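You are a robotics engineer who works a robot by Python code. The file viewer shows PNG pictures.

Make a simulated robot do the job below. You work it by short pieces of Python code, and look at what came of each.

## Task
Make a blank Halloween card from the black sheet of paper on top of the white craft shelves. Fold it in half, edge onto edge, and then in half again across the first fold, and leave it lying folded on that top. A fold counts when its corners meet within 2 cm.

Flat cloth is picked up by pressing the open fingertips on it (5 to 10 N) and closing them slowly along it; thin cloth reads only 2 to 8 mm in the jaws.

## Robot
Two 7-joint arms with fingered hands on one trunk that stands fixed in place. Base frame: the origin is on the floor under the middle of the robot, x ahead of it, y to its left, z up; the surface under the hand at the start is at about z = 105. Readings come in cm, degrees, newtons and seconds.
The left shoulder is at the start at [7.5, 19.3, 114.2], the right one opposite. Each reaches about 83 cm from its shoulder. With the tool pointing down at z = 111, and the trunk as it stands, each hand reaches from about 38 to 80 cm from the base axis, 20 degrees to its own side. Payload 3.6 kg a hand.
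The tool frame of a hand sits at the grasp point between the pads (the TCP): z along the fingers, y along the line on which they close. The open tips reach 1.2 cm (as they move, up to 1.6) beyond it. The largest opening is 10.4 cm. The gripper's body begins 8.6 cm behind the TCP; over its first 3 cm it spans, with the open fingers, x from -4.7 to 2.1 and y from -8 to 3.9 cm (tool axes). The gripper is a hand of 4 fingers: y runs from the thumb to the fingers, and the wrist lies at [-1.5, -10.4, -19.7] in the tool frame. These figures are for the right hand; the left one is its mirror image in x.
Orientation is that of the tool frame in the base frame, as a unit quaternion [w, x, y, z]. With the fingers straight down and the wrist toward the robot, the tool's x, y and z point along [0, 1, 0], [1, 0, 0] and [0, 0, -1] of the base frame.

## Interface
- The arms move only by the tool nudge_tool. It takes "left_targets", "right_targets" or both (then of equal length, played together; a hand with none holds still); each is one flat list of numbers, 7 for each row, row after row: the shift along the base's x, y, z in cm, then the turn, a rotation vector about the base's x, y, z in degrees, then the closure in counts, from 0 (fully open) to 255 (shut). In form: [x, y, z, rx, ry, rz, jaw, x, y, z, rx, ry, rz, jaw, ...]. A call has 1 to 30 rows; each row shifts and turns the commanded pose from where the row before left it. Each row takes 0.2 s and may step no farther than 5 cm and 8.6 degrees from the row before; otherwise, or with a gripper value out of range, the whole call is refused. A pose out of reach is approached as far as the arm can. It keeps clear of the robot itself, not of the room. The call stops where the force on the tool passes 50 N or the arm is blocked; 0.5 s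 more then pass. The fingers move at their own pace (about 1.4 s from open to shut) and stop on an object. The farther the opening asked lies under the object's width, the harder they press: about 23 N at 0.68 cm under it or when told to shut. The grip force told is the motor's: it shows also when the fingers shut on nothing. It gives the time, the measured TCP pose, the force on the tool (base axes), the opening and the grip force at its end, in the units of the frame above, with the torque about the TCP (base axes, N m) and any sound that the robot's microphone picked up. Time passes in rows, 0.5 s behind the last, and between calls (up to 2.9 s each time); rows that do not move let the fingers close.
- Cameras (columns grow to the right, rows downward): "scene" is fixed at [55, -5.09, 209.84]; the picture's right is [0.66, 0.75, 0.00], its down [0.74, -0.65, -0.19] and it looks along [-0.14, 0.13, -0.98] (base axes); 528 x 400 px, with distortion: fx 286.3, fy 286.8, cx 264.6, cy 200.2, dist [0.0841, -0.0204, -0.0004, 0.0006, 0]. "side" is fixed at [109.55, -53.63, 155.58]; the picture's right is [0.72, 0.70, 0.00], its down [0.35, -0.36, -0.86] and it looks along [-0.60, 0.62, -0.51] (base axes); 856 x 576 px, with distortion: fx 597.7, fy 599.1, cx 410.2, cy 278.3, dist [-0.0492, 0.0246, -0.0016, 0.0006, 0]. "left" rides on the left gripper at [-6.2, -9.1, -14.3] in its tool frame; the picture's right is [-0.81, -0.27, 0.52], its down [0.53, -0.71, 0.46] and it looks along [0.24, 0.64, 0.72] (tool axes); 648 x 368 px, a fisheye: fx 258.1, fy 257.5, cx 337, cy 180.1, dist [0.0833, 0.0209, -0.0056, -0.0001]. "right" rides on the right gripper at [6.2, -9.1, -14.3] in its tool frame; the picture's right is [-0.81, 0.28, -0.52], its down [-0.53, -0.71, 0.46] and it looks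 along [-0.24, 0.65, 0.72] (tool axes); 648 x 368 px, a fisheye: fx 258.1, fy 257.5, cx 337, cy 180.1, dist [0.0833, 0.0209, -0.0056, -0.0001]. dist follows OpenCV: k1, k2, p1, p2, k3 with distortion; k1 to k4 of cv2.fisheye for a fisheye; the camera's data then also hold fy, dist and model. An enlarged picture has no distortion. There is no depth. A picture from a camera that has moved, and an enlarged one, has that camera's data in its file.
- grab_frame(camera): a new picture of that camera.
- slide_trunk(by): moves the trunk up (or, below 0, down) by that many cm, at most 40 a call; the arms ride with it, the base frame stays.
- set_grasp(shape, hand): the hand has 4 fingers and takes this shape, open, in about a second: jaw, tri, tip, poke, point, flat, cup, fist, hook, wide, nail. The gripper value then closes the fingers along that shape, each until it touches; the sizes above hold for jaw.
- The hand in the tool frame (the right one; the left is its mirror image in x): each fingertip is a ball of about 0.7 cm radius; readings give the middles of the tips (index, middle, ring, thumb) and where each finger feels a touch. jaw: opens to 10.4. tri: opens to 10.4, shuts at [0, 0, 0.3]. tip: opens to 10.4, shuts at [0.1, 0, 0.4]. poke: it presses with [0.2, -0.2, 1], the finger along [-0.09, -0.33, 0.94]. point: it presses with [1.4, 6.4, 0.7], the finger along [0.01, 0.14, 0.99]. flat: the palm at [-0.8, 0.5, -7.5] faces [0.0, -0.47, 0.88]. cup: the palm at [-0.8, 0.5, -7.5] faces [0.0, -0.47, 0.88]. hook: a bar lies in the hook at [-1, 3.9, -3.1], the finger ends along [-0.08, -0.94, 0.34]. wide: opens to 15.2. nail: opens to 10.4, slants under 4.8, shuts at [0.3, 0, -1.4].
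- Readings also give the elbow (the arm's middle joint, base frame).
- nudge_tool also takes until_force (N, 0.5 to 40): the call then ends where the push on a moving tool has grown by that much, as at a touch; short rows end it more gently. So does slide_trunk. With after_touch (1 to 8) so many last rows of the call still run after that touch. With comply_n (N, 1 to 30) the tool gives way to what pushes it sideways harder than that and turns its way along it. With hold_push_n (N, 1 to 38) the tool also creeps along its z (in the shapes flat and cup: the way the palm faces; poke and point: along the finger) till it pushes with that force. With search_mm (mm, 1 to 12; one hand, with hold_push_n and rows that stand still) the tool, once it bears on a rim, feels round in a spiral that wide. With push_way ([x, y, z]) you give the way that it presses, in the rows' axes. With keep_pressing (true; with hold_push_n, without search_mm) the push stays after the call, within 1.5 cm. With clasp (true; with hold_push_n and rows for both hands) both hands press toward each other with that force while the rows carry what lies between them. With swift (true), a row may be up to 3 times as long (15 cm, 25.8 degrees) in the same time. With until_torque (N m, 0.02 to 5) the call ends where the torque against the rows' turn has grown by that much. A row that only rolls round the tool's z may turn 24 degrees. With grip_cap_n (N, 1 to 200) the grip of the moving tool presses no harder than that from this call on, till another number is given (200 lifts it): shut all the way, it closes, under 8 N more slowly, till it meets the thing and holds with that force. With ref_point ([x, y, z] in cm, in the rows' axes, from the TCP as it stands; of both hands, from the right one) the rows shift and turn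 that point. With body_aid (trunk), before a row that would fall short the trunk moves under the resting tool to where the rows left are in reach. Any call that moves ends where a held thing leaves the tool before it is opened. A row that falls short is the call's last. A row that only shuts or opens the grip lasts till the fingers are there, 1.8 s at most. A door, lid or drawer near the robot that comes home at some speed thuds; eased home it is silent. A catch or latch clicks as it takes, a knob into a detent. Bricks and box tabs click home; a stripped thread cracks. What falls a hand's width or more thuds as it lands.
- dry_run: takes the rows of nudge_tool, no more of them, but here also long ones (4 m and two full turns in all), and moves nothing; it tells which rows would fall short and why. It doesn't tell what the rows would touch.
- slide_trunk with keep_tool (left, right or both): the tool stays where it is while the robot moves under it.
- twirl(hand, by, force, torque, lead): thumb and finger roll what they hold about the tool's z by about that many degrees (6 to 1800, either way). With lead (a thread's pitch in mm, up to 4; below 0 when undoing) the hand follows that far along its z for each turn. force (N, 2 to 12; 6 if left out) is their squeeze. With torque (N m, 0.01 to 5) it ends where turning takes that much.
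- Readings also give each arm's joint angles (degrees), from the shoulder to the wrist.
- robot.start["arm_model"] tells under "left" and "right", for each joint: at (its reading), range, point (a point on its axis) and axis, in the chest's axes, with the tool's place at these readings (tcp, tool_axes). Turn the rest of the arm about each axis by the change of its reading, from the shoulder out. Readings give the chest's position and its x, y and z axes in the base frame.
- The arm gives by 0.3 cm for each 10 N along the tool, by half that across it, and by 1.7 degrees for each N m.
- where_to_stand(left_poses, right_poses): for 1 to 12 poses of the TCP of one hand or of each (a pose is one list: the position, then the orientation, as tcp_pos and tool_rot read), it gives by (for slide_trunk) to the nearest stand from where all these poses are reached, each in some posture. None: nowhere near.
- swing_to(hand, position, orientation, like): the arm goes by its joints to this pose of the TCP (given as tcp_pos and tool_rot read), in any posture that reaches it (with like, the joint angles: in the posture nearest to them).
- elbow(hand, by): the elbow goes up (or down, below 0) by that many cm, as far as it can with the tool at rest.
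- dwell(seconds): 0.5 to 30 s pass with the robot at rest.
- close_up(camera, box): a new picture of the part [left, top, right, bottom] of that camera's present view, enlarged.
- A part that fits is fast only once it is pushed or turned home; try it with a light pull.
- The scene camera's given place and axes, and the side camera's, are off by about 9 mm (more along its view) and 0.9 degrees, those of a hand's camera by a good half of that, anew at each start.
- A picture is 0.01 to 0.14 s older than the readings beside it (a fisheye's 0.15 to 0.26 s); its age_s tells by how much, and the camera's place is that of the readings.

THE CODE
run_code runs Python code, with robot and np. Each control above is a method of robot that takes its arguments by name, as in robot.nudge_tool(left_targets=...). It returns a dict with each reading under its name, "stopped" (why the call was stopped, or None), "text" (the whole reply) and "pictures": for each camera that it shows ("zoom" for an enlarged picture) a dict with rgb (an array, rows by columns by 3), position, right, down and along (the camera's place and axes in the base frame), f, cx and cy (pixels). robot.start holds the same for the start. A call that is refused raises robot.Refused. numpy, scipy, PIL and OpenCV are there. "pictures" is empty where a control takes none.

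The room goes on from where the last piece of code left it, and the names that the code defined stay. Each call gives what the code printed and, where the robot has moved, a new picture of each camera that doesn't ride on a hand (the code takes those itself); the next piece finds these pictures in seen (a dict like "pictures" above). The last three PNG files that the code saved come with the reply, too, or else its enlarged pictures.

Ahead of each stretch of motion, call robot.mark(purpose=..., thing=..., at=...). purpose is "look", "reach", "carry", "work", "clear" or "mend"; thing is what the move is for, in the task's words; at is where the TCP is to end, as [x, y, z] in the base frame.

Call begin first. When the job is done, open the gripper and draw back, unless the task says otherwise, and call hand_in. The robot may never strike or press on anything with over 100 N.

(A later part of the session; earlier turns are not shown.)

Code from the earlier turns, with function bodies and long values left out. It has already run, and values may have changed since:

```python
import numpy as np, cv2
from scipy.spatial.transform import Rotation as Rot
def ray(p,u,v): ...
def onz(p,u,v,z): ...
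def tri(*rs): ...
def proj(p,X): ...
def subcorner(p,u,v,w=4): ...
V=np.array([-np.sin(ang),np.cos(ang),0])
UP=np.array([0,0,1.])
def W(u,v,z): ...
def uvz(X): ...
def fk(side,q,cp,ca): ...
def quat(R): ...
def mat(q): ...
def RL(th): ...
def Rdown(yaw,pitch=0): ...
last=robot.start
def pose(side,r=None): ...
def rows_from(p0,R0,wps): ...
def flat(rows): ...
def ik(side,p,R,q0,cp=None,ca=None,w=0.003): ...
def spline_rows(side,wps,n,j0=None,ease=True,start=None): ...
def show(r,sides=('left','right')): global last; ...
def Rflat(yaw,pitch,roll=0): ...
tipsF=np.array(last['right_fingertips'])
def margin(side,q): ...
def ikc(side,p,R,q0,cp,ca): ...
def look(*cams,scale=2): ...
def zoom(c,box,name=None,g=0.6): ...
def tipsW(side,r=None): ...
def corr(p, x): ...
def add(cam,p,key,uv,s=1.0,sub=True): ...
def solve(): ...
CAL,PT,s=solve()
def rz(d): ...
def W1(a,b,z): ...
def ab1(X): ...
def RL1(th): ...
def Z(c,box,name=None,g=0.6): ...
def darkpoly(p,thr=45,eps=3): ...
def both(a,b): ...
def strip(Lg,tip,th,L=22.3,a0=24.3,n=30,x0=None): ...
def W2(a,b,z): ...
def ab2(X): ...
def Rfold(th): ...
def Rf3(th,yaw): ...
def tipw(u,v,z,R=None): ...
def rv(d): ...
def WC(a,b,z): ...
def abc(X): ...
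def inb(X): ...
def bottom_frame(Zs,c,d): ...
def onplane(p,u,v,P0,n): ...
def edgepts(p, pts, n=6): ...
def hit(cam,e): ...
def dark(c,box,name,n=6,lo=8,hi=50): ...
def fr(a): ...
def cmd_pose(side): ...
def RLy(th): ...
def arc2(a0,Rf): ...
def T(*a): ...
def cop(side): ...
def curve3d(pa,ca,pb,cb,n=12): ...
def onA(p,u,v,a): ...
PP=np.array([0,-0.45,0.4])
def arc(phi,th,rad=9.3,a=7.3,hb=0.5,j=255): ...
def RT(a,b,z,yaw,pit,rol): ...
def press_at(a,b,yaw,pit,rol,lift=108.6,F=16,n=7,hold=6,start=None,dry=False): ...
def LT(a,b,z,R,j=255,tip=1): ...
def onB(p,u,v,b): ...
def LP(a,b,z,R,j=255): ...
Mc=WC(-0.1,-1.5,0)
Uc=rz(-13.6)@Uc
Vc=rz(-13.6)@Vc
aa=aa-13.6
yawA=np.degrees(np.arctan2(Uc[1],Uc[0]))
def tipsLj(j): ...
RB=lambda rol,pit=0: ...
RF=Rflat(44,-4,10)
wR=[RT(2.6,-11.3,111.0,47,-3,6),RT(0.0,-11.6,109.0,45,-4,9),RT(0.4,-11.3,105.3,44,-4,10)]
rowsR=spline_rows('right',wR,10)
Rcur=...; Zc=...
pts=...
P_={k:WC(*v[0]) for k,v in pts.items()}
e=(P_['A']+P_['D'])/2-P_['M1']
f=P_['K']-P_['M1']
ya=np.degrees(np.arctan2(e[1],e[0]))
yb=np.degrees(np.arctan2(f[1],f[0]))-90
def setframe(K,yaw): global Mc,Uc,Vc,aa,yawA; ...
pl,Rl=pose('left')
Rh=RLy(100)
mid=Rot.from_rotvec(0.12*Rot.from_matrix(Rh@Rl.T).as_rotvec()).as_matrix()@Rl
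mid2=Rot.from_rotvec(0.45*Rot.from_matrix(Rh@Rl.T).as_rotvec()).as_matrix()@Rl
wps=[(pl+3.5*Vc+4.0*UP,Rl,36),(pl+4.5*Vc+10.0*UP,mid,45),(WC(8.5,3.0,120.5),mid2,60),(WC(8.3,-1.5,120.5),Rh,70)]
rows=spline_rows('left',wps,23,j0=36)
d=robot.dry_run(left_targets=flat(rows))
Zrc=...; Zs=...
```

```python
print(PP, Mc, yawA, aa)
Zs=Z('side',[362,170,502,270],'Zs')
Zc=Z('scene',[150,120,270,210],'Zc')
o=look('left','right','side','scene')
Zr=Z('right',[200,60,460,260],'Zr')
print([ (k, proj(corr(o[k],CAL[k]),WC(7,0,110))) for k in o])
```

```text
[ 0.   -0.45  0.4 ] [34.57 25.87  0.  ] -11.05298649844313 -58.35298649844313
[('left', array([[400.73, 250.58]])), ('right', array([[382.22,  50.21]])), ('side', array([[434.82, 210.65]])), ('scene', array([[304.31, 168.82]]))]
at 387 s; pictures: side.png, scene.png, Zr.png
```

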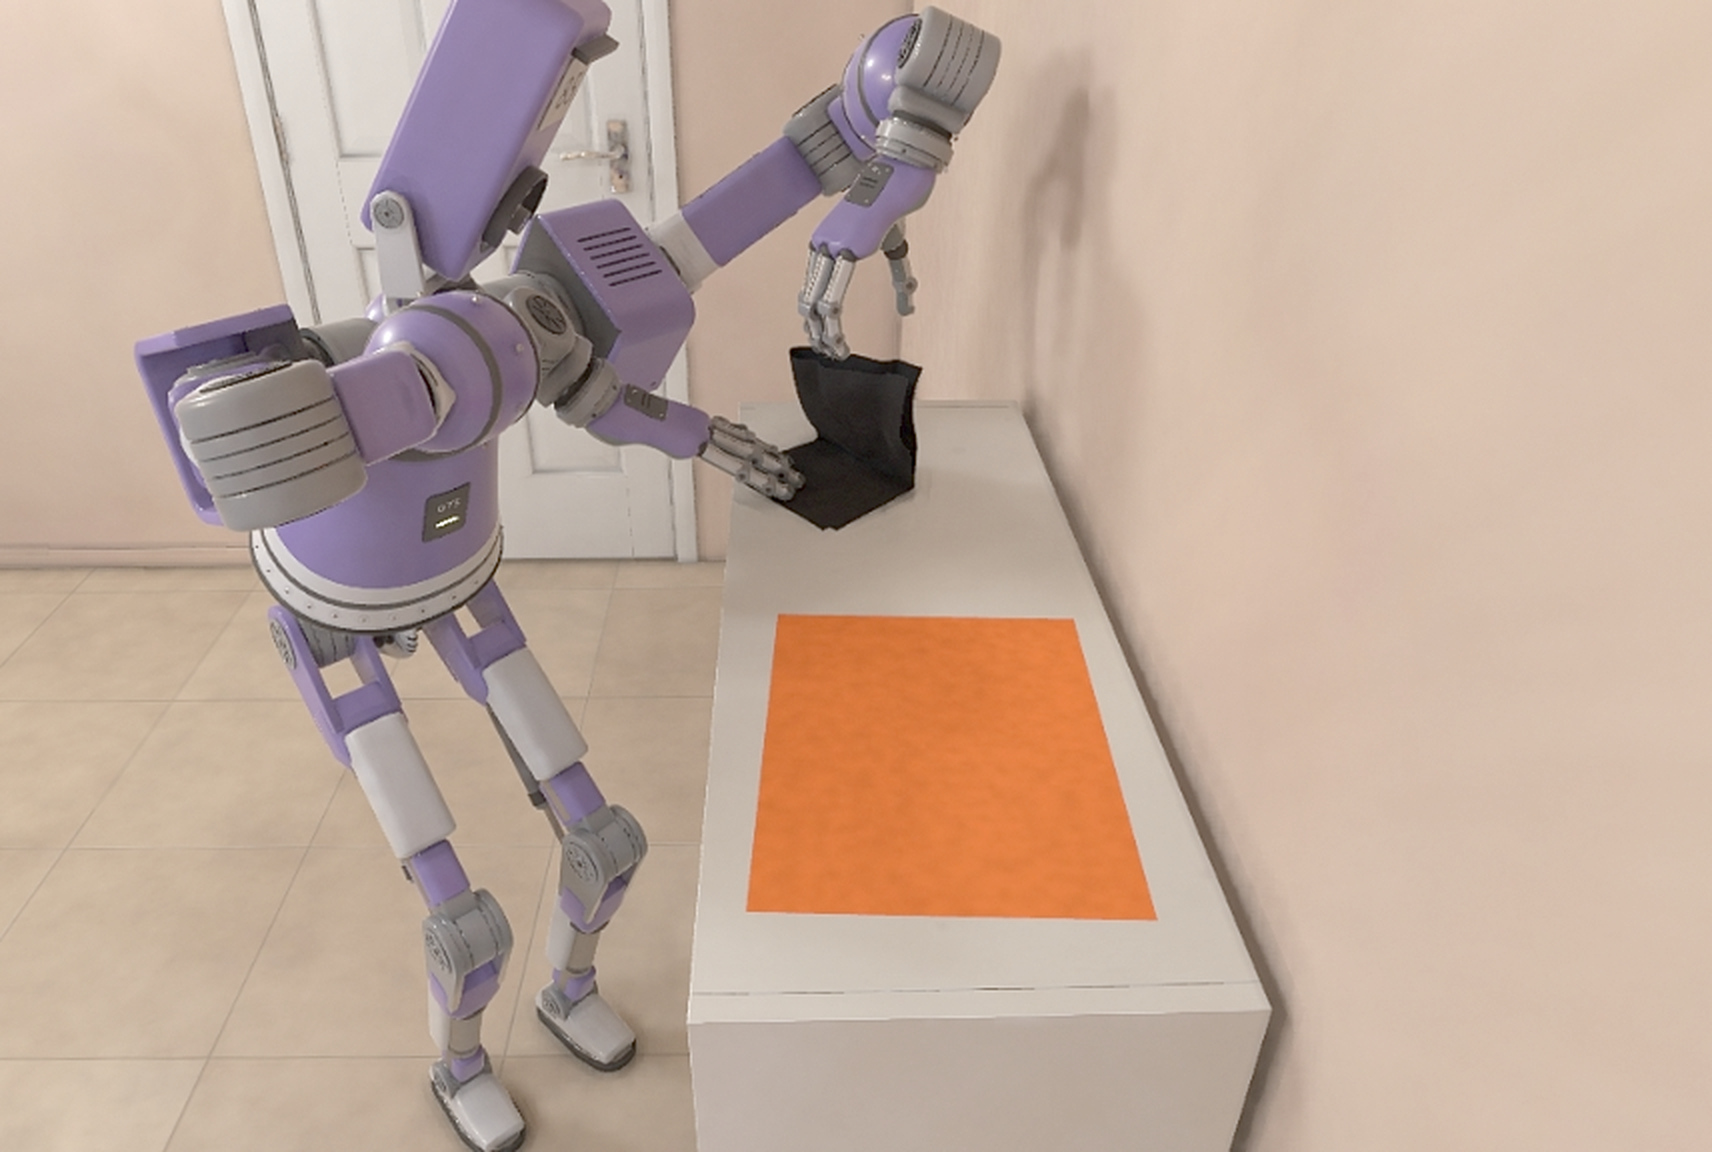

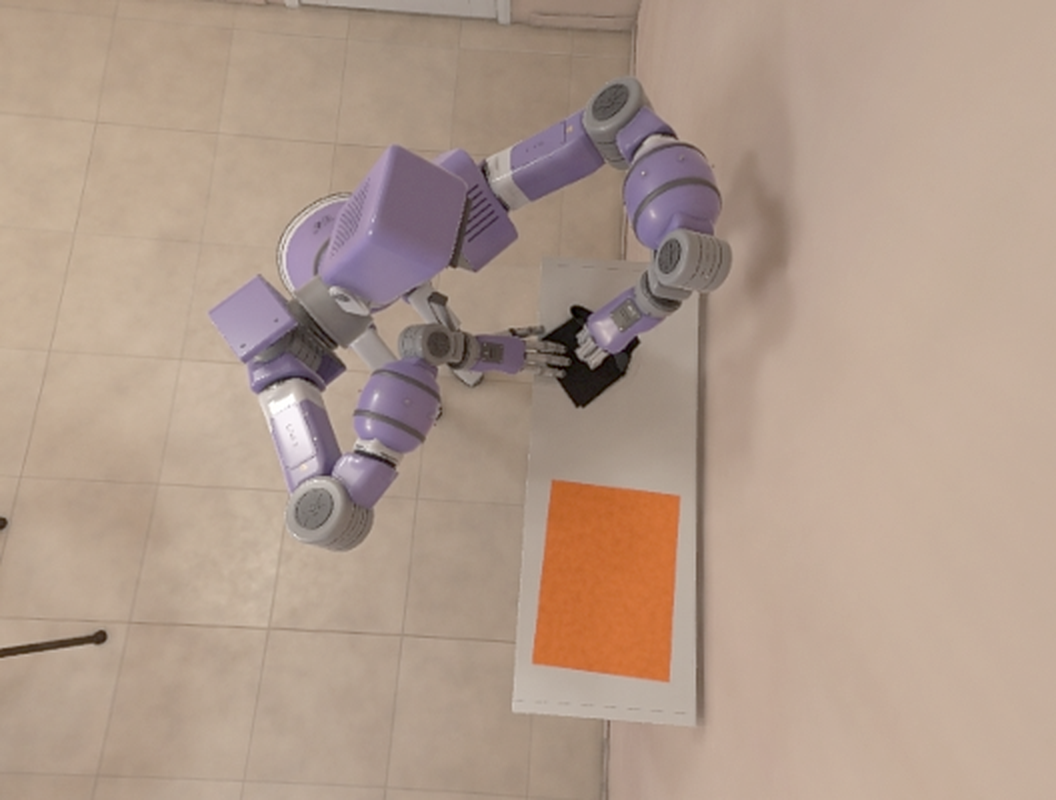

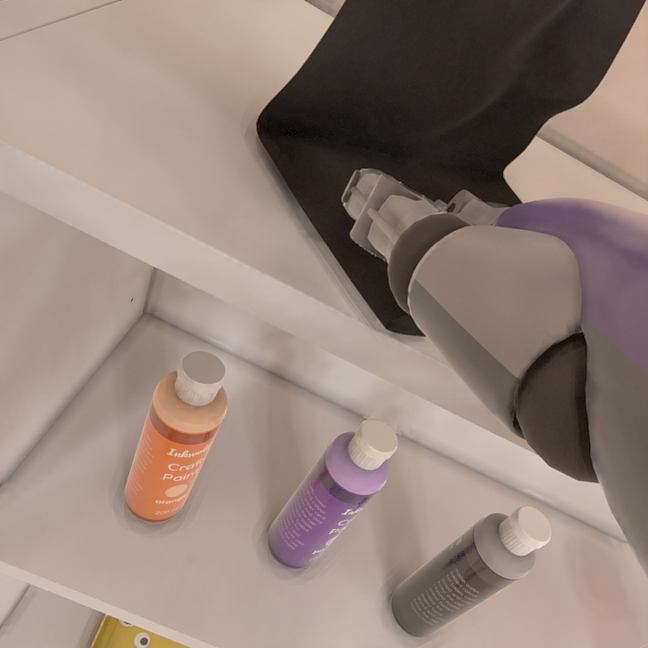

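```python
Zs=Z('side',[362,160,502,280],'Zs',0.5)
Zr=Z('right',[290,0,470,140],'Zr',0.5)
Zl=Z('left',[290,130,530,340],'Zl',0.5)
```

```text
at 387 s; pictures: Zs.png, Zr.png, Zl.png
```

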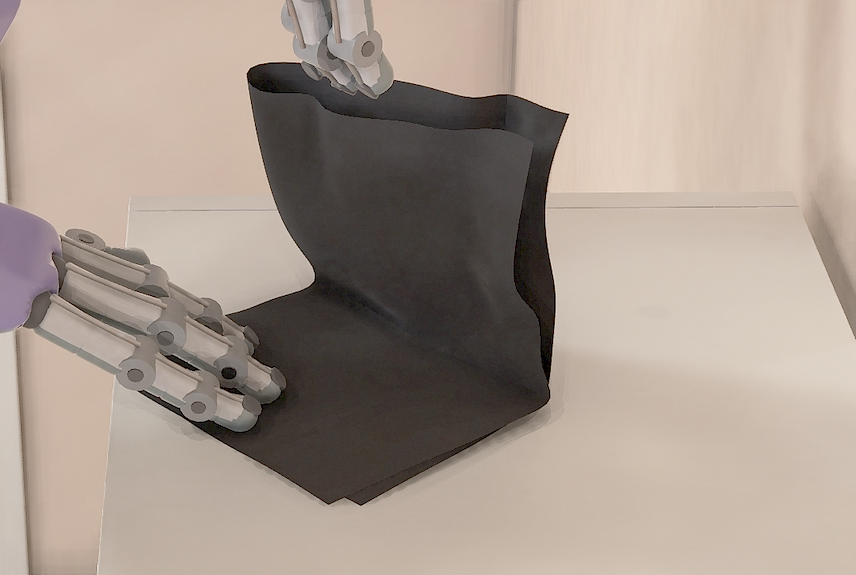

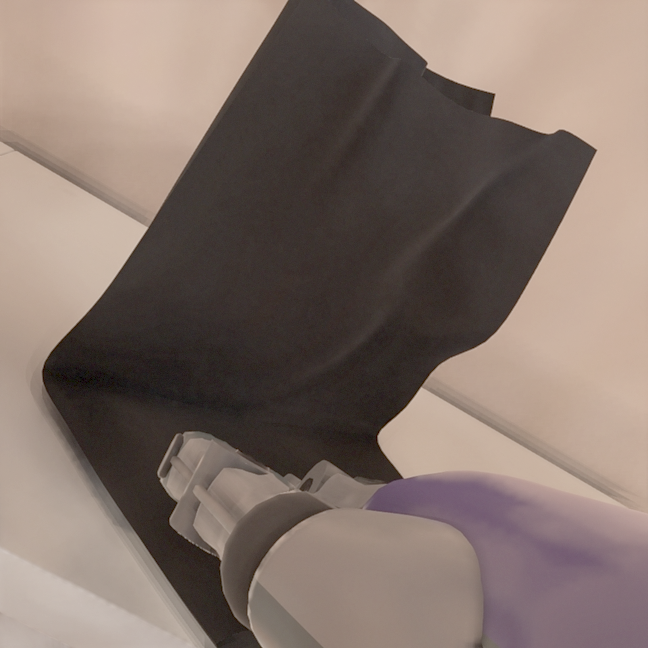

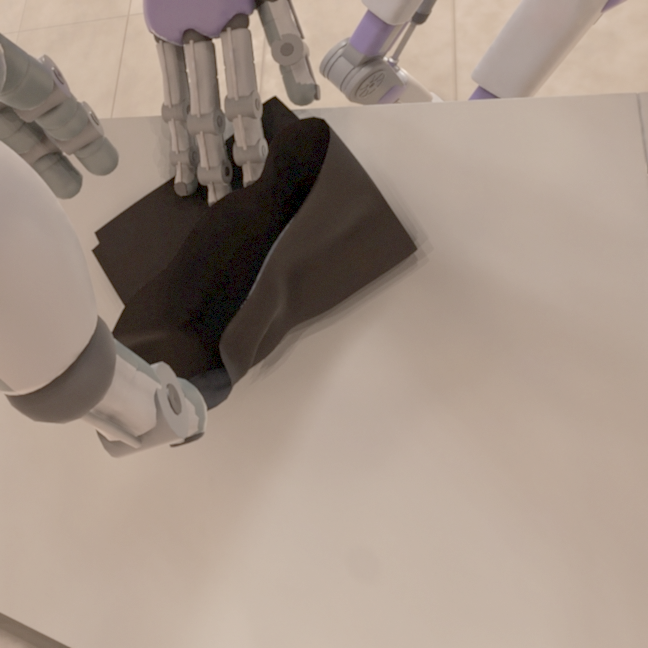

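```python
print('B',T((Zs,533,141),(Zr,596,150)))
print('C',T((Zs,569,114),(Zr,495,94)))
print('M2',T((Zs,250,70),(Zl,320,120)))
print('K',T((Zs,313,285),(Zl,416,248),(Zr,44,375)))
print('A',abc(onz(Zs,330,504,105.2)),'D',abc(onz(Zs,360,505,105.1)),'Hopen',abc(onz(Zs,549,400,105.3)))
print('inner top',curve3d(Zs,[(312,94),(330,112),(420,126),(495,130),(533,141)],Zr,[(340,10),(397,60),(440,90),(490,117),(560,131),(596,150)],6).round(1))
print('outer top',curve3d(Zs,[(300,63),(400,80),(470,98),(507,95),(569,114)],Zl,[(325,120),(328,150),(310,195),(262,265),(245,305),(222,335),(221,360),(232,388)],6).round(1))
print(abc(tipsW('left')).round(1),abc(tipsW('right')).round(1))
show(last)
```

```text
B ([13.3, -0.8, 116.6], [0.09, 0.09])
C ([11.6, 2.4, 116.4], [0.1, 0.1])
M2 ([0.1, -4.2, 115.9], [0.1, 0.1])
K ([-0.9, -0.4, 105.5], [0.21, 0.22, 0.22])
A [ 14.64 -10.8  105.2 ] D [ 15.18  -9.85 105.1 ] Hopen [ 12.93   0.86 105.3 ]
inner top [[  3.7  -3.9 116.    0. ]
 [  7.4  -4.8 116.5   0. ]
 [  9.1  -3.9 116.6   0. ]
 [ 10.6  -2.9 116.6   0. ]
 [ 11.8  -1.7 116.7   0. ]
 [ 13.3  -0.8 116.6   0.1]]
outer top [[  0.9  -2.5 116.1   0. ]
 [  2.9  -1.3 116.1   0. ]
 [  4.9  -0.2 116.1   0. ]
 [  6.9   0.9 115.9   0. ]
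 [  7.8   2.8 115.6   0.1]
 [  8.6   3.5 115.    1.1]]
[[  7.8  -6.  119. ]
 [  9.4  -6.1 119.1]
 [ 11.   -6.2 119.5]
 [  8.3   2.9 120.7]] [[  4.   -7.3 106.3]
 [  6.2  -7.6 105.5]
 [  7.7  -9.7 105.6]
 [ -0.6  -9.4 108.5]]
t 386.9 stopped None
left tcp uvz [ 13.99   8.8  120.25] F [-0.2, -0.4, 0.5] T [0.01, 0.03, -0.01] gap 7.58 grip 0.1 q [-6.2, 129.1, 64.2, 86.5, 146.1, -97.5, -61.4] elbow [-14.14   8.45 130.51]
   tips [[15.83, 4.82, 119.01], [17.23, 5.6, 119.14], [18.65, 6.35, 119.45], [11.58, 12.65, 120.7]]
right tcp uvz [ 13.39  -7.59 102.57] F [-1.2, -0.8, 15.3] T [0.74, -1.31, -0.13] gap 9.61 grip 0.1 q [138.4, 20.3, -87.7, 140.5, -116.7, 67.7, -89.1] elbow [ 43.65 -32.19 123.41]
   tips [[13.3, 1.7, 106.28], [15.36, 2.6, 105.54], [17.74, 1.64, 105.62], [10.5, -2.48, 108.45]]
  | right_still pressing with: 14
  | right_touch: [-, -, [-3.39, 9.6, -1.76], -]
  | left joints allow a turn about the tool's z of: [40.0, -170.0]
  | chest position: [5.75, -0.07, 114.81]
at 387 s; pictures: none, as the robot has not moved
```

```python
K0=Mc.copy();yaw0=yawA
pL0,RL0=pose('left');pR0,RR0=cmd_pose('right')
def test(L,Rr):
    rl=rows_from(pL0,RL0,L);rr=rows_from(pR0,RR0,Rr)
    try: d=robot.dry_run(left_targets=flat(rl),right_targets=flat(rr))
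    except robot.Refused as e: return 'REF '+str(e)[:100]
    return d['text'].split('\n')[0][:330]
for (ku,kv,ya) in [(5,6,40),(8,6,45),(8,4,47),(11,5,45),(11,5,38),(13,6,50)]:
    setframe(W(ku,kv,0),ya)
    print('==',ku,kv,ya)
    for name,bp,ba in [('under',-4.8,0.5),('over',-9.8,-1.9)]:
        up=(pR0+6*UP,RR0,0)
        L=[LP(7.5,-1,113,RLy(100)),LP(7.5,bp,106.3,RLy(120))]
        R=[up,RT(2.8,-8.3,106,ya+22,-6,12)]
        L+=[L[-1]]*6
        R+=[RT(-1.5,-5,111,ya+14,-6,7),RT(2,ba,109,ya+8,-4,2),RT(2,ba,105.8,ya+8,-4,2),RT(6,ba,105.8,ya+5,-6,2),RT(10,ba,105.8,ya+2,-8,1),RT(14,ba,105.8,ya,-12,1)]
        print(name,test(L,R))
setframe(K0,yaw0)
```

```text
== 5 6 40
under right hand would fall short: row 5, 6 (row 5: the arm would meet the other arm; short by 0.9 cm and 0.0 degrees; another posture of the arm reaches the last pose; with body_aid the robot looks for a place from which the rows are in reach)
over every row is in reach
== 8 6 45
under every row is in reach
over every row is in reach
== 8 4 47
under every row is in reach
over every row is in reach
== 11 5 45
under every row is in reach
over every row is in reach
== 11 5 38
under every row is in reach
over every row is in reach
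== 13 6 50
under every row is in reach
over every row is in reach
at 387 s; pictures: scene, side
```

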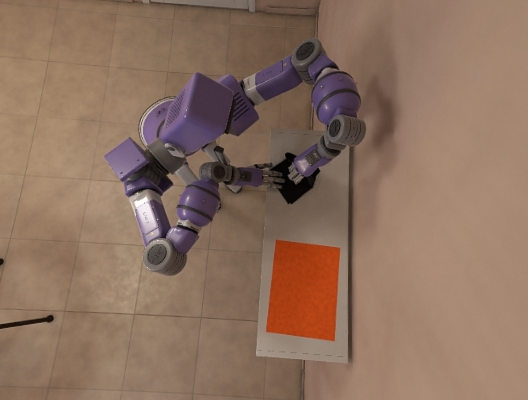

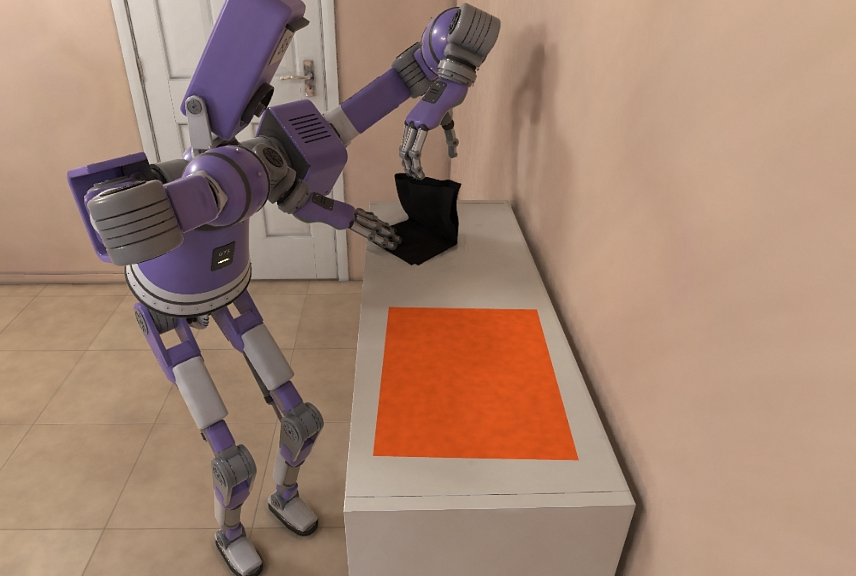

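```python
setframe(WC(-0.9,-0.4,0),yaw0+4)
print(abc(pose('left')[0]))
Rg=rz(4)@RLy(98)
wps=[(WC(7.7,-1.6,117.8),Rg,22),LP(7.5,-1.2,112.8,Rg,40)]
rows=spline_rows('left',wps,9,j0=45)
d=robot.dry_run(left_targets=flat(rows));print(d['text'][:200])
robot.mark(purpose='mend',thing='black sheet: take the sprung flap by both layers',at=wps[-1][0].round(1).tolist())
r=robot.nudge_tool(left_targets=flat(rows));show(r)
print(abc(tipsW('left')).round(1))
Zs=Z('side',[362,160,502,280],'Zs',0.5)
Zr=Z('right',[270,0,490,160],'Zr',0.5)
Zl=Z('left',[220,80,520,360],'Zl',0.5)
```

```text
[  9.08  -1.87 120.25]
every row is in reach
left fingertips at the last pose, as now bent (base frame): [[40.0, 18.7, 112.3], [41.7, 18.5, 112.2], [43.3, 18.4, 112.6], [41.1, 27.6, 113.6]]
t 389.2 stopped None
left tcp uvz [ 12.53   7.91 113.33] F [0.0, 0.7, -0.8] T [-0.02, 0.0, 0.0] gap 8.69 grip 0.1 q [-6.4, 118.8, 59.6, 102.3, 140.7, -85.6, -54.3] elbow [-18.61   9.9  126.67]
   tips [[14.9, 4.02, 112.19], [16.32, 4.85, 112.24], [18.04, 5.7, 112.58], [9.83, 11.16, 113.35]]
right tcp uvz [ 13.26  -7.62 102.45] F [0.2, 0.2, 14.9] T [0.83, -1.3, 0.02] gap 9.61 grip 0.0 q [138.0, 20.4, -87.9, 140.7, -117.4, 67.5, -89.0] elbow [ 43.43 -31.77 123.18]
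   tips [[13.14, 1.66, 106.2], [15.42, 2.64, 105.61], [17.61, 1.71, 105.62], [10.37, -2.55, 108.37]]
  | right_still pressing with: 14
  | right_touch: [-, [-1.17, 10.57, -1.34], -, -]
  | left joints allow a turn about the tool's z of: [80.0, -180.0]
  | chest position: [5.73, -0.08, 114.81]
[[  7.   -6.3 112.2]
 [  8.7  -6.4 112.2]
 [ 10.6  -6.8 112.6]
 [  7.1   2.5 113.3]]
at 389 s; pictures: scene, side, Zs.png, Zr.png, Zl.png
```

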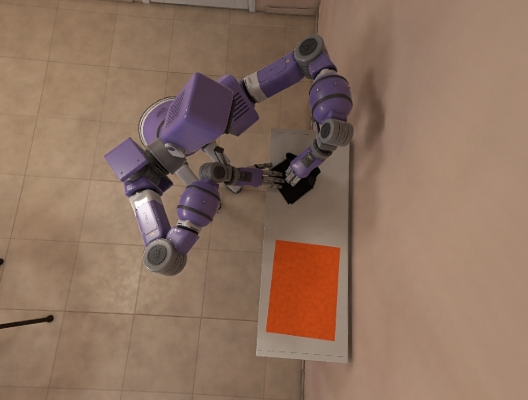

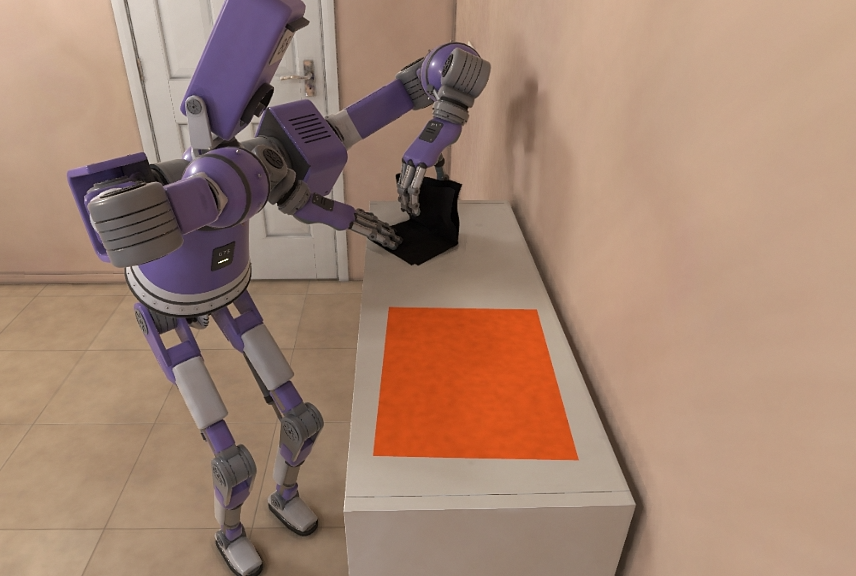

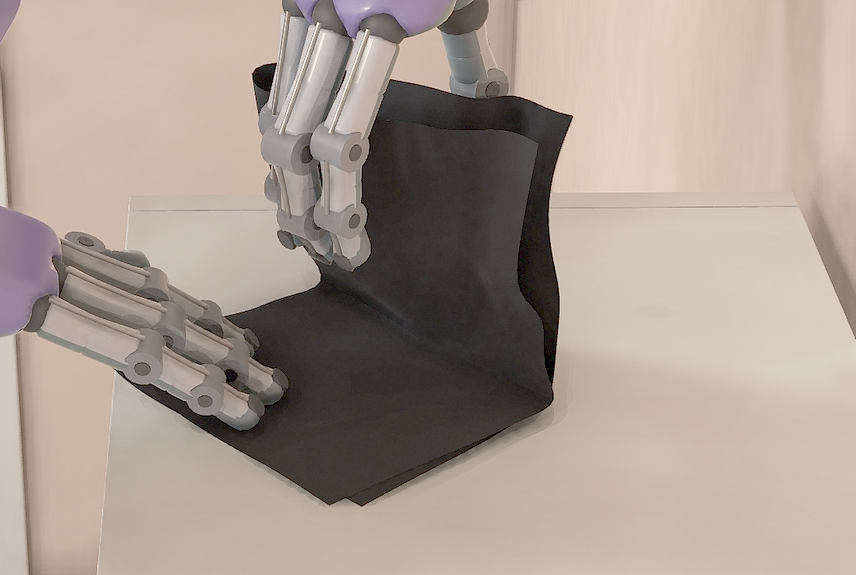

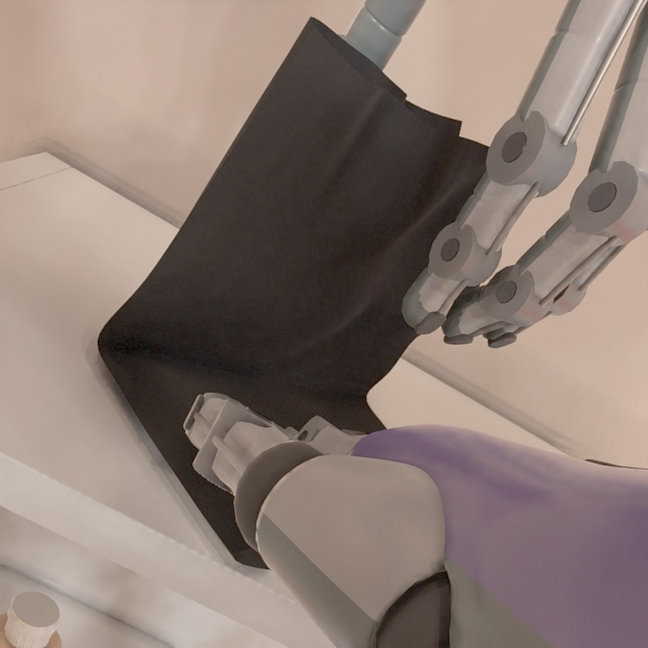

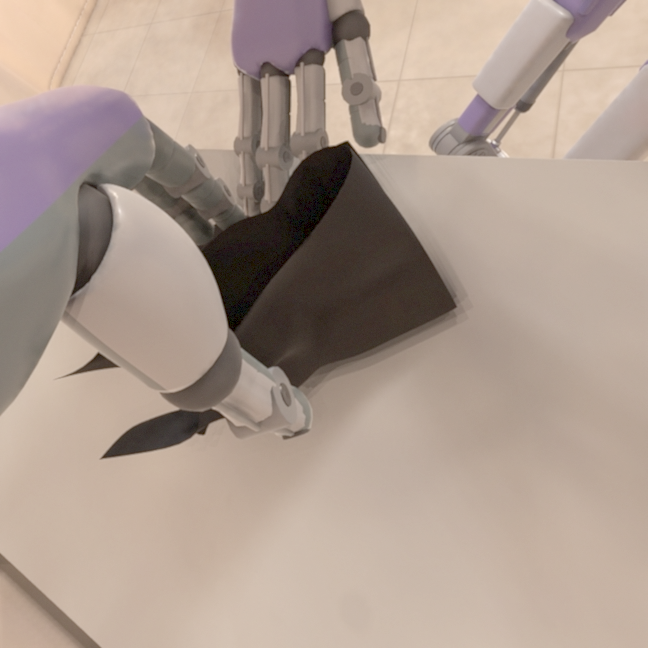

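```python
r=robot.nudge_tool(left_targets=flat([[0]*6+[j] for j in (80,120,160,200,235,255,255)]),grip_cap_n=10);show(r)
print(abc(tipsW('left')).round(1))
Zs=Z('side',[362,160,502,280],'Zs',0.5)
Zr=Z('right',[270,0,490,160],'Zr',0.5)
Zl=Z('left',[220,80,520,360],'Zl',0.5)
```

```text
t 393.2 stopped None
left tcp uvz [ 12.53   7.93 113.35] F [1.0, 0.1, 0.0] T [-0.01, -0.01, 0.03] gap 0.0 grip 1.7 q [-6.4, 118.8, 59.6, 102.2, 140.8, -85.6, -54.2] elbow [-18.61   9.9  126.67]
   tips [[12.42, 7.2, 112.75], [13.6, 8.22, 112.79], [14.85, 9.41, 113.18], [11.96, 8.8, 113.08]]
right tcp uvz [ 13.27  -7.62 102.72] F [0.3, 0.4, 13.6] T [0.72, -1.21, 0.01] gap 9.61 grip 0.0 q [138.3, 20.6, -87.6, 140.4, -116.6, 67.5, -89.4] elbow [ 43.52 -32.19 123.36]
   tips [[13.17, 1.68, 106.41], [15.41, 2.5, 105.7], [17.58, 1.47, 105.71], [10.39, -2.51, 108.61]]
  | left_mean force: [0.09, -0.15, 0.18]
  | right_mean force: [-0.11, -0.12, 15.0]
  | right_still pressing with: 14
  | left joints allow a turn about the tool's z of: [80.0, -180.0]
  | chest position: [5.75, -0.06, 114.81]
[[  6.9  -2.3 112.7]
 [  8.4  -2.1 112.8]
 [ 10.1  -1.9 113.2]
 [  7.4  -0.7 113.1]]
at 394 s; pictures: scene, side, Zs.png, Zr.png, Zl.png
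```

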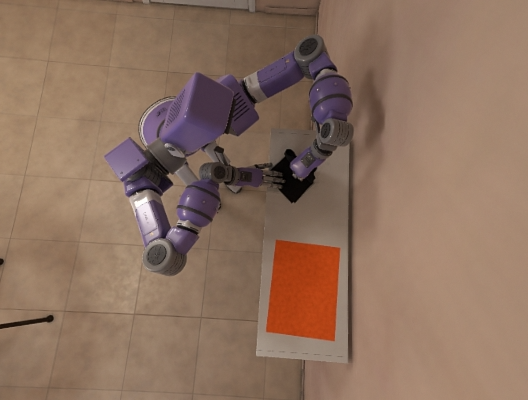

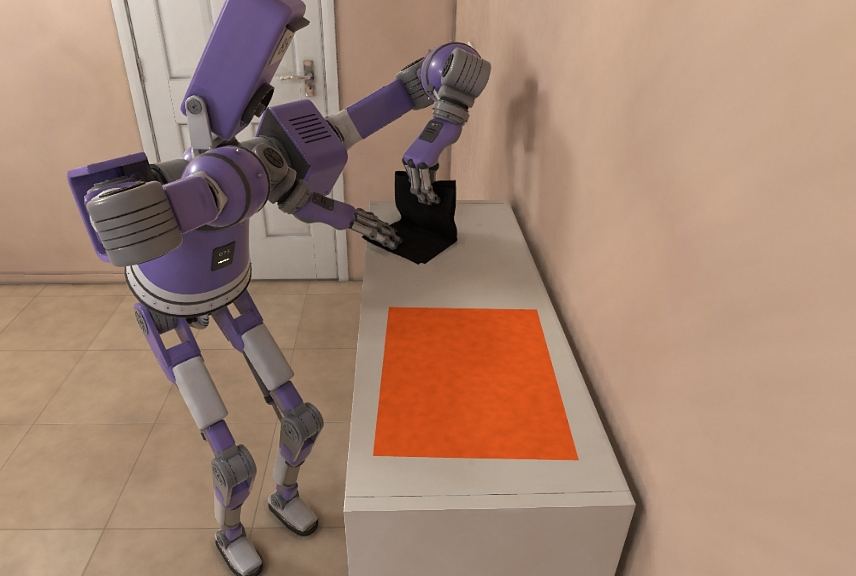

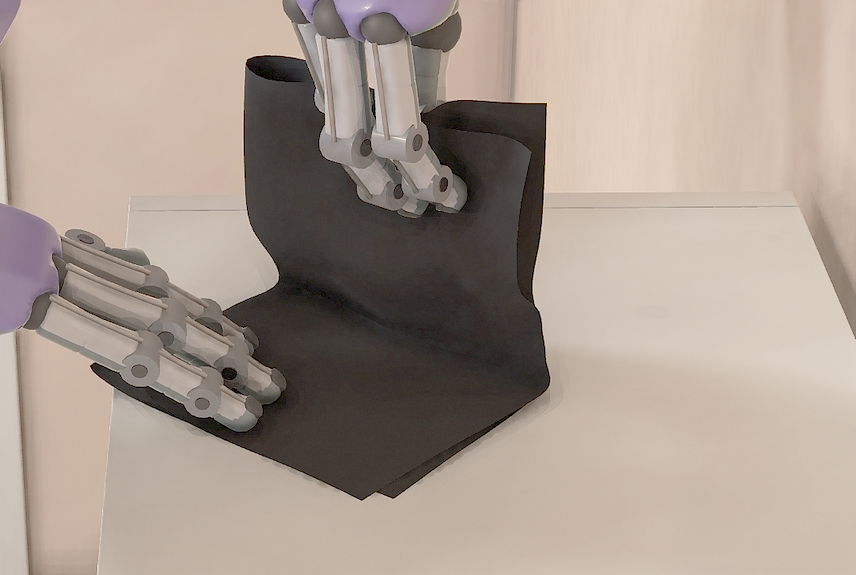

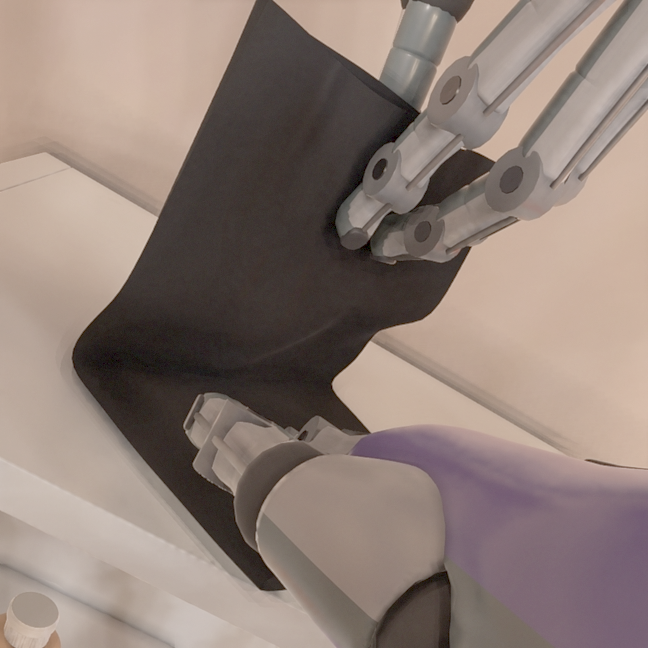

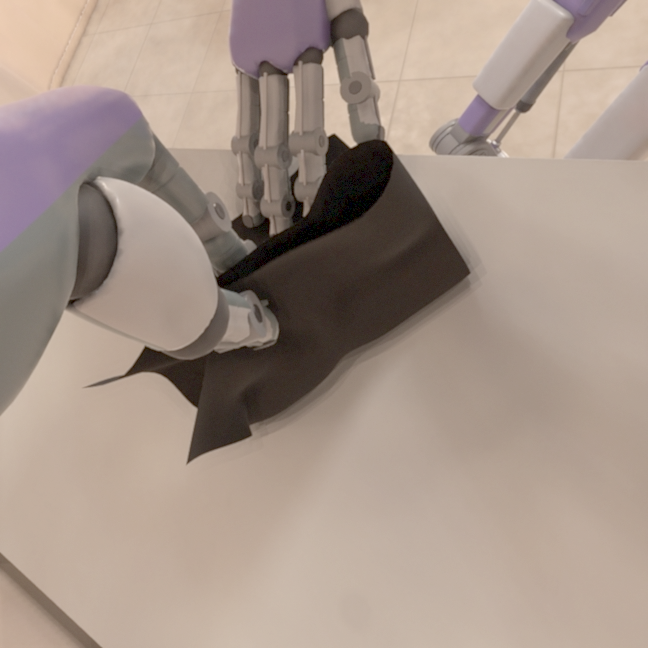

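```python
r=robot.dwell(seconds=0.5);show(r)
print(last['left_fingertips'],last.get('left_touch'),last.get('right_touch'))
print('K',T((Zs,277,285),(Zl,470,272),(Zr,73,357)))
print('M2',T((Zs,246,62),(Zl,378,141),(Zr,262,-5)))
print('B',T((Zs,531,152),(Zl,85,387)))
print('C',T((Zs,547,103),(Zl,187,464)))
print('A',abc(onz(Zs,361,500,105.2)),'D',abc(onz(Zs,393,498,105.1)),'M1',T((Zs,91,366),(Zl,333,135),(Zr,262,590)))
```

```text
t 394.5 stopped None
left tcp uvz [ 12.54   7.94 113.35] F [0.4, -0.4, 0.1] T [-0.01, -0.02, 0.0] gap 0.0 grip 9.8 q [-6.4, 118.8, 59.6, 102.2, 140.8, -85.6, -54.3] elbow [-18.61   9.9  126.67]
   tips [[12.09, 7.19, 112.81], [13.76, 8.36, 112.85], [14.78, 9.7, 113.24], [11.96, 8.66, 113.09]]
right tcp uvz [ 13.27  -7.62 102.69] F [0.0, 1.6, 13.4] T [0.77, -1.13, 0.07] gap 9.61 grip 0.0 q [138.2, 20.6, -87.6, 140.4, -116.4, 67.3, -89.6] elbow [ 43.52 -32.19 123.36]
   tips [[13.15, 1.69, 106.36], [15.38, 2.6, 105.78], [17.6, 1.61, 105.7], [10.39, -2.5, 108.57]]
  | left_mean force: [0.71, 0.1, 0.41]
  | right_mean force: [0.13, 0.55, 13.46]
  | right_still pressing with: 14
  | right_touch: [-, [-1.19, 10.52, -1.28], -, -]
  | chest position: [5.76, -0.06, 114.81]
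[[-0.82, 0.36, 0.5], [1.21, 0.51, 0.43], [2.85, 0.08, 0.09], [0.01, -0.88, 0.38]] [[-0.29, 0.4, 1.14], None, None, None] [None, [-1.19, 10.52, -1.28], None, None]
K ([-1.1, -1.2, 105.5], [0.18, 0.24, 0.25])
M2 ([-0.2, -3.4, 116.1], [0.19, 0.05, 0.21])
B ([13.5, -0.7, 115.7], [0.07, 0.07])
C ([9.9, 3.2, 115.6], [0.08, 0.08])
A [ 15.26 -10.39 105.2 ] D [ 15.75  -9.27 105.1 ] M1 ([1.0, -12.3, 105.8], [0.01, 0.15, 0.15])
at 394 s; pictures: scene, side
```

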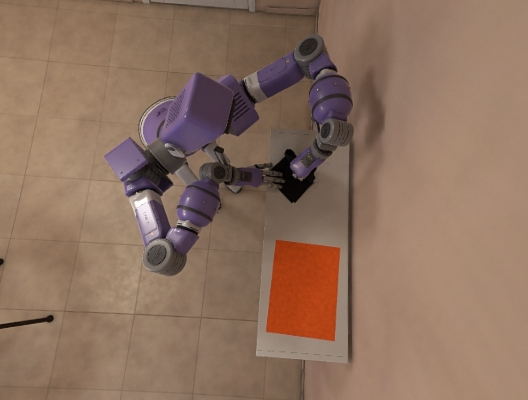

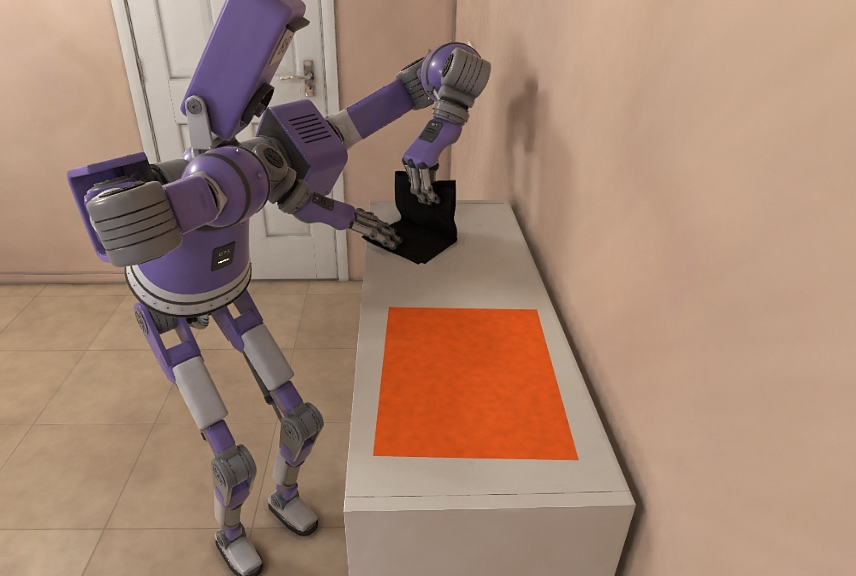

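```python
Zs=Z('side',[372,160,482,270],'Zs',0.45)
Zc=Z('scene',[262,135,332,215],'Zc',0.45)
Zl=Z('left',[220,100,480,330],'Zl',0.45)
```

```text
at 394 s; pictures: Zs.png, Zc.png, Zl.png
```

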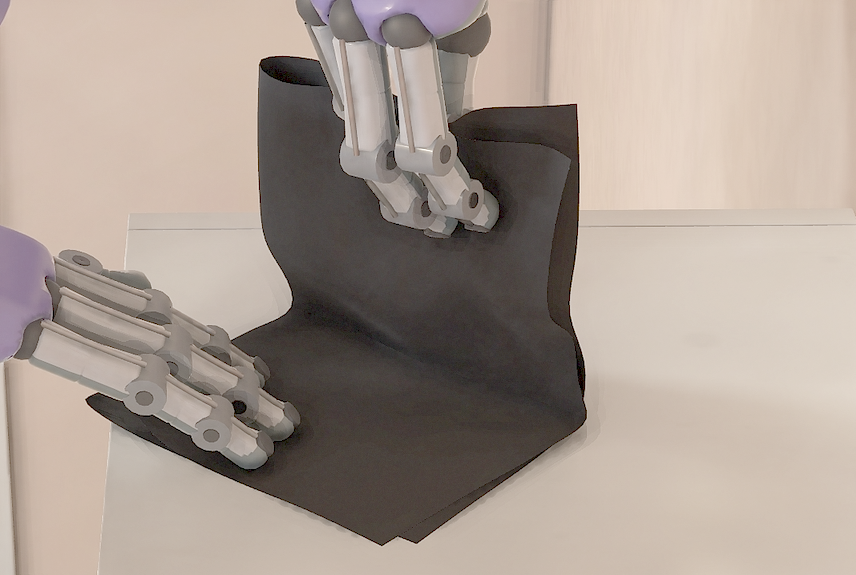

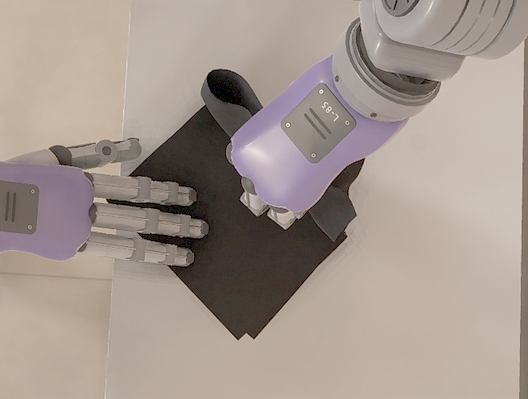

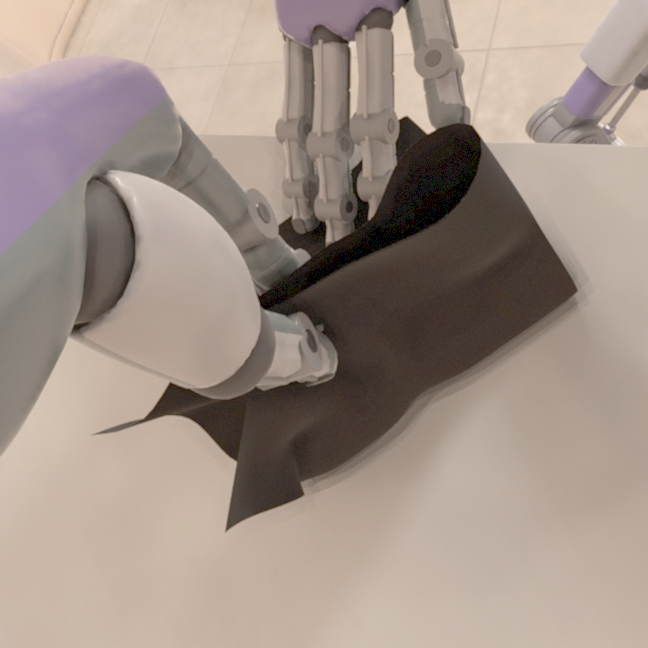

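```python
setframe(WC(-0.9,-1.1,0),yawA+8.5)
pL,RLc=pose('left');print('pinch',abc(pL+RLc@PP),'yaw',yawA)
Kold=Mc.copy();yold=yawA
setframe(W(11,5,0),43)
def rigid(s):
    Q=rz(s*(43-yold));Kk=Kold+s*(Mc-Kold)
    return Q,Kk
Qe,_=rigid(1);pe=Mc+Qe@(pL-Kold)
wl=[(pL+(pe-pL)*s+0.35*np.sin(np.pi*min(s,0.85))*UP,rz(s*(43-yold))@RLc,255) for s in (0.33,0.66,1.0)]
rowsL=[[0]*6+[255]]*3+spline_rows('left',wl,12)
pc,_=cmd_pose('right')
RF=Rflat(64,-4,10)
wr=[(pc+[0,0,2.5],Rcur,0),(pc+[0,0,4.8]-0.4*V,Rcur,0),RT(0.5,-8.6,110.6,58,-4,10),RT(3.0,-8.5,109.0,64,-4,10)]
rowsR=rows_from(pc,Rcur,[(pc+[0,0,1.0],Rcur,0),(pc+[0,0,2.6],Rcur,0),(pc+[0,0,4.2],Rcur,0)])
rowsR+=spline_rows('right',[RT(-2.2,-6.0,110.6,51,-4,10),RT(3.0,-8.5,109.0,64,-4,10)],12,start=(pc+[0,0,4.2],Rcur))
print(abc(tipsW('right')).round(1),abc(pe))
d=robot.dry_run(left_targets=flat(rowsL),right_targets=flat(rowsR));print(d['text'][:300])
```

```text
pinch [  8.16  -1.35 113.02] yaw 1.4470135015568708
[[ -3.1  -2.4 106.4]
 [ -2.1  -4.6 105.8]
 [ -2.9  -6.8 105.7]
 [ -7.5   0.  108.6]] [  8.12  -1.85 113.35]
every row is in reach
left fingertips at the last pose, as now bent (base frame): [[44.5, 25.3, 112.9], [46.1, 26.5, 112.9], [47.1, 27.8, 113.4], [44.3, 26.8, 113.2]]
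right fingertips at the last pose, as now bent (base frame): [[43.1, 17.9, 110.4], [45.5, 17.8, 109.7], [47.2, 16.1, 109.6], [39.1, 1
at 394 s; pictures: scene, side
```

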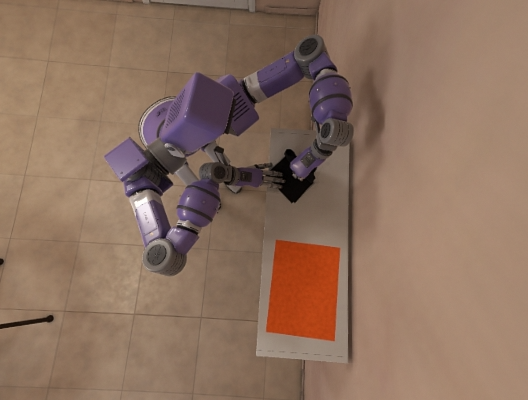

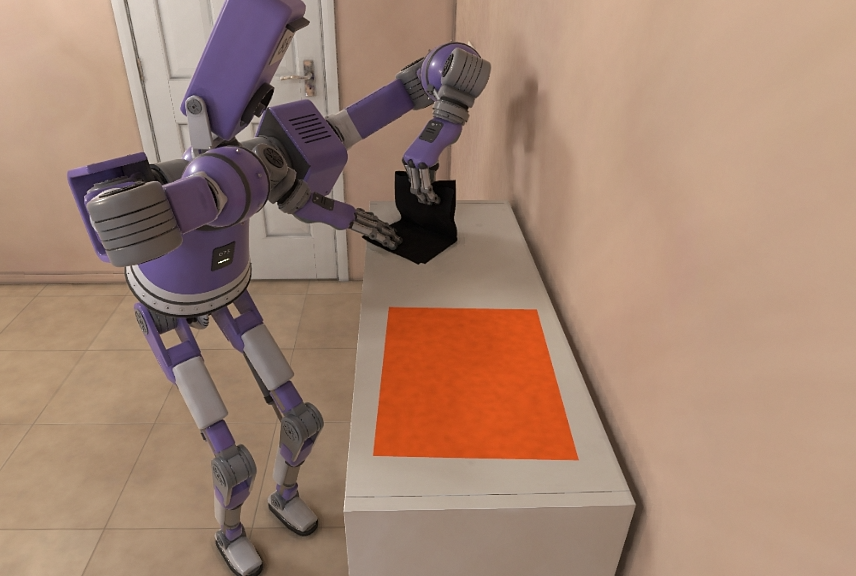

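```python
robot.mark(purpose='mend',thing='black sheet: turn the card back onto the middle of the top',at=pe.round(1).tolist())
r=robot.nudge_tool(left_targets=flat(rowsL),right_targets=flat(rowsR));show(r)
Rcur=RF
print(abc(tipsW('left')).round(1),abc(tipsW('right')).round(1))
Zs=Z('side',[385,160,515,275],'Zs',0.45)
Zc=Z('scene',[272,135,352,215],'Zc',0.45)
Zl=Z('left',[200,80,500,340],'Zl',0.45)
```

```text
t 398.5 stopped None
left tcp uvz [ 13.51  13.05 113.41] F [0.7, -0.4, 0.6] T [0.04, 0.0, 0.02] gap 0.0 grip 10.4 q [1.6, 116.2, 52.3, 102.9, 126.3, -75.6, -18.0] elbow [-20.72   8.55 126.63]
   tips [[13.73, 12.19, 112.91], [14.14, 14.18, 112.91], [14.01, 15.86, 113.31], [12.54, 13.14, 113.14]]
right tcp uvz [ 21.07  -3.12 107.16] F [0.3, -0.5, 0.5] T [-0.04, 0.02, 0.0] gap 9.61 grip 0.1 q [133.0, 29.0, -80.1, 116.2, -84.3, 58.6, -148.2] elbow [ 45.89 -35.95 120.04]
   tips [[17.75, 5.76, 110.36], [19.55, 7.41, 109.62], [21.9, 7.21, 109.72], [16.57, 1.0, 112.8]]
  | left joints allow a turn about the tool's z of: [90.0, -140.0]
  | right joints allow a turn about the tool's z of: [340.0, -10.0]
  | chest position: [5.94, 0.01, 114.35]
[[  7.4  -2.2 112.9]
 [  9.4  -2.4 112.9]
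 [ 11.1  -2.2 113.3]
 [  8.2  -0.9 113.1]] [[  1.3  -6.7 110.4]
 [  3.   -8.3 109.6]
 [  3.  -10.7 109.7]
 [ -3.6  -5.9 112.8]]
at 398 s; pictures: scene, side, Zs.png, Zc.png, Zl.png
```

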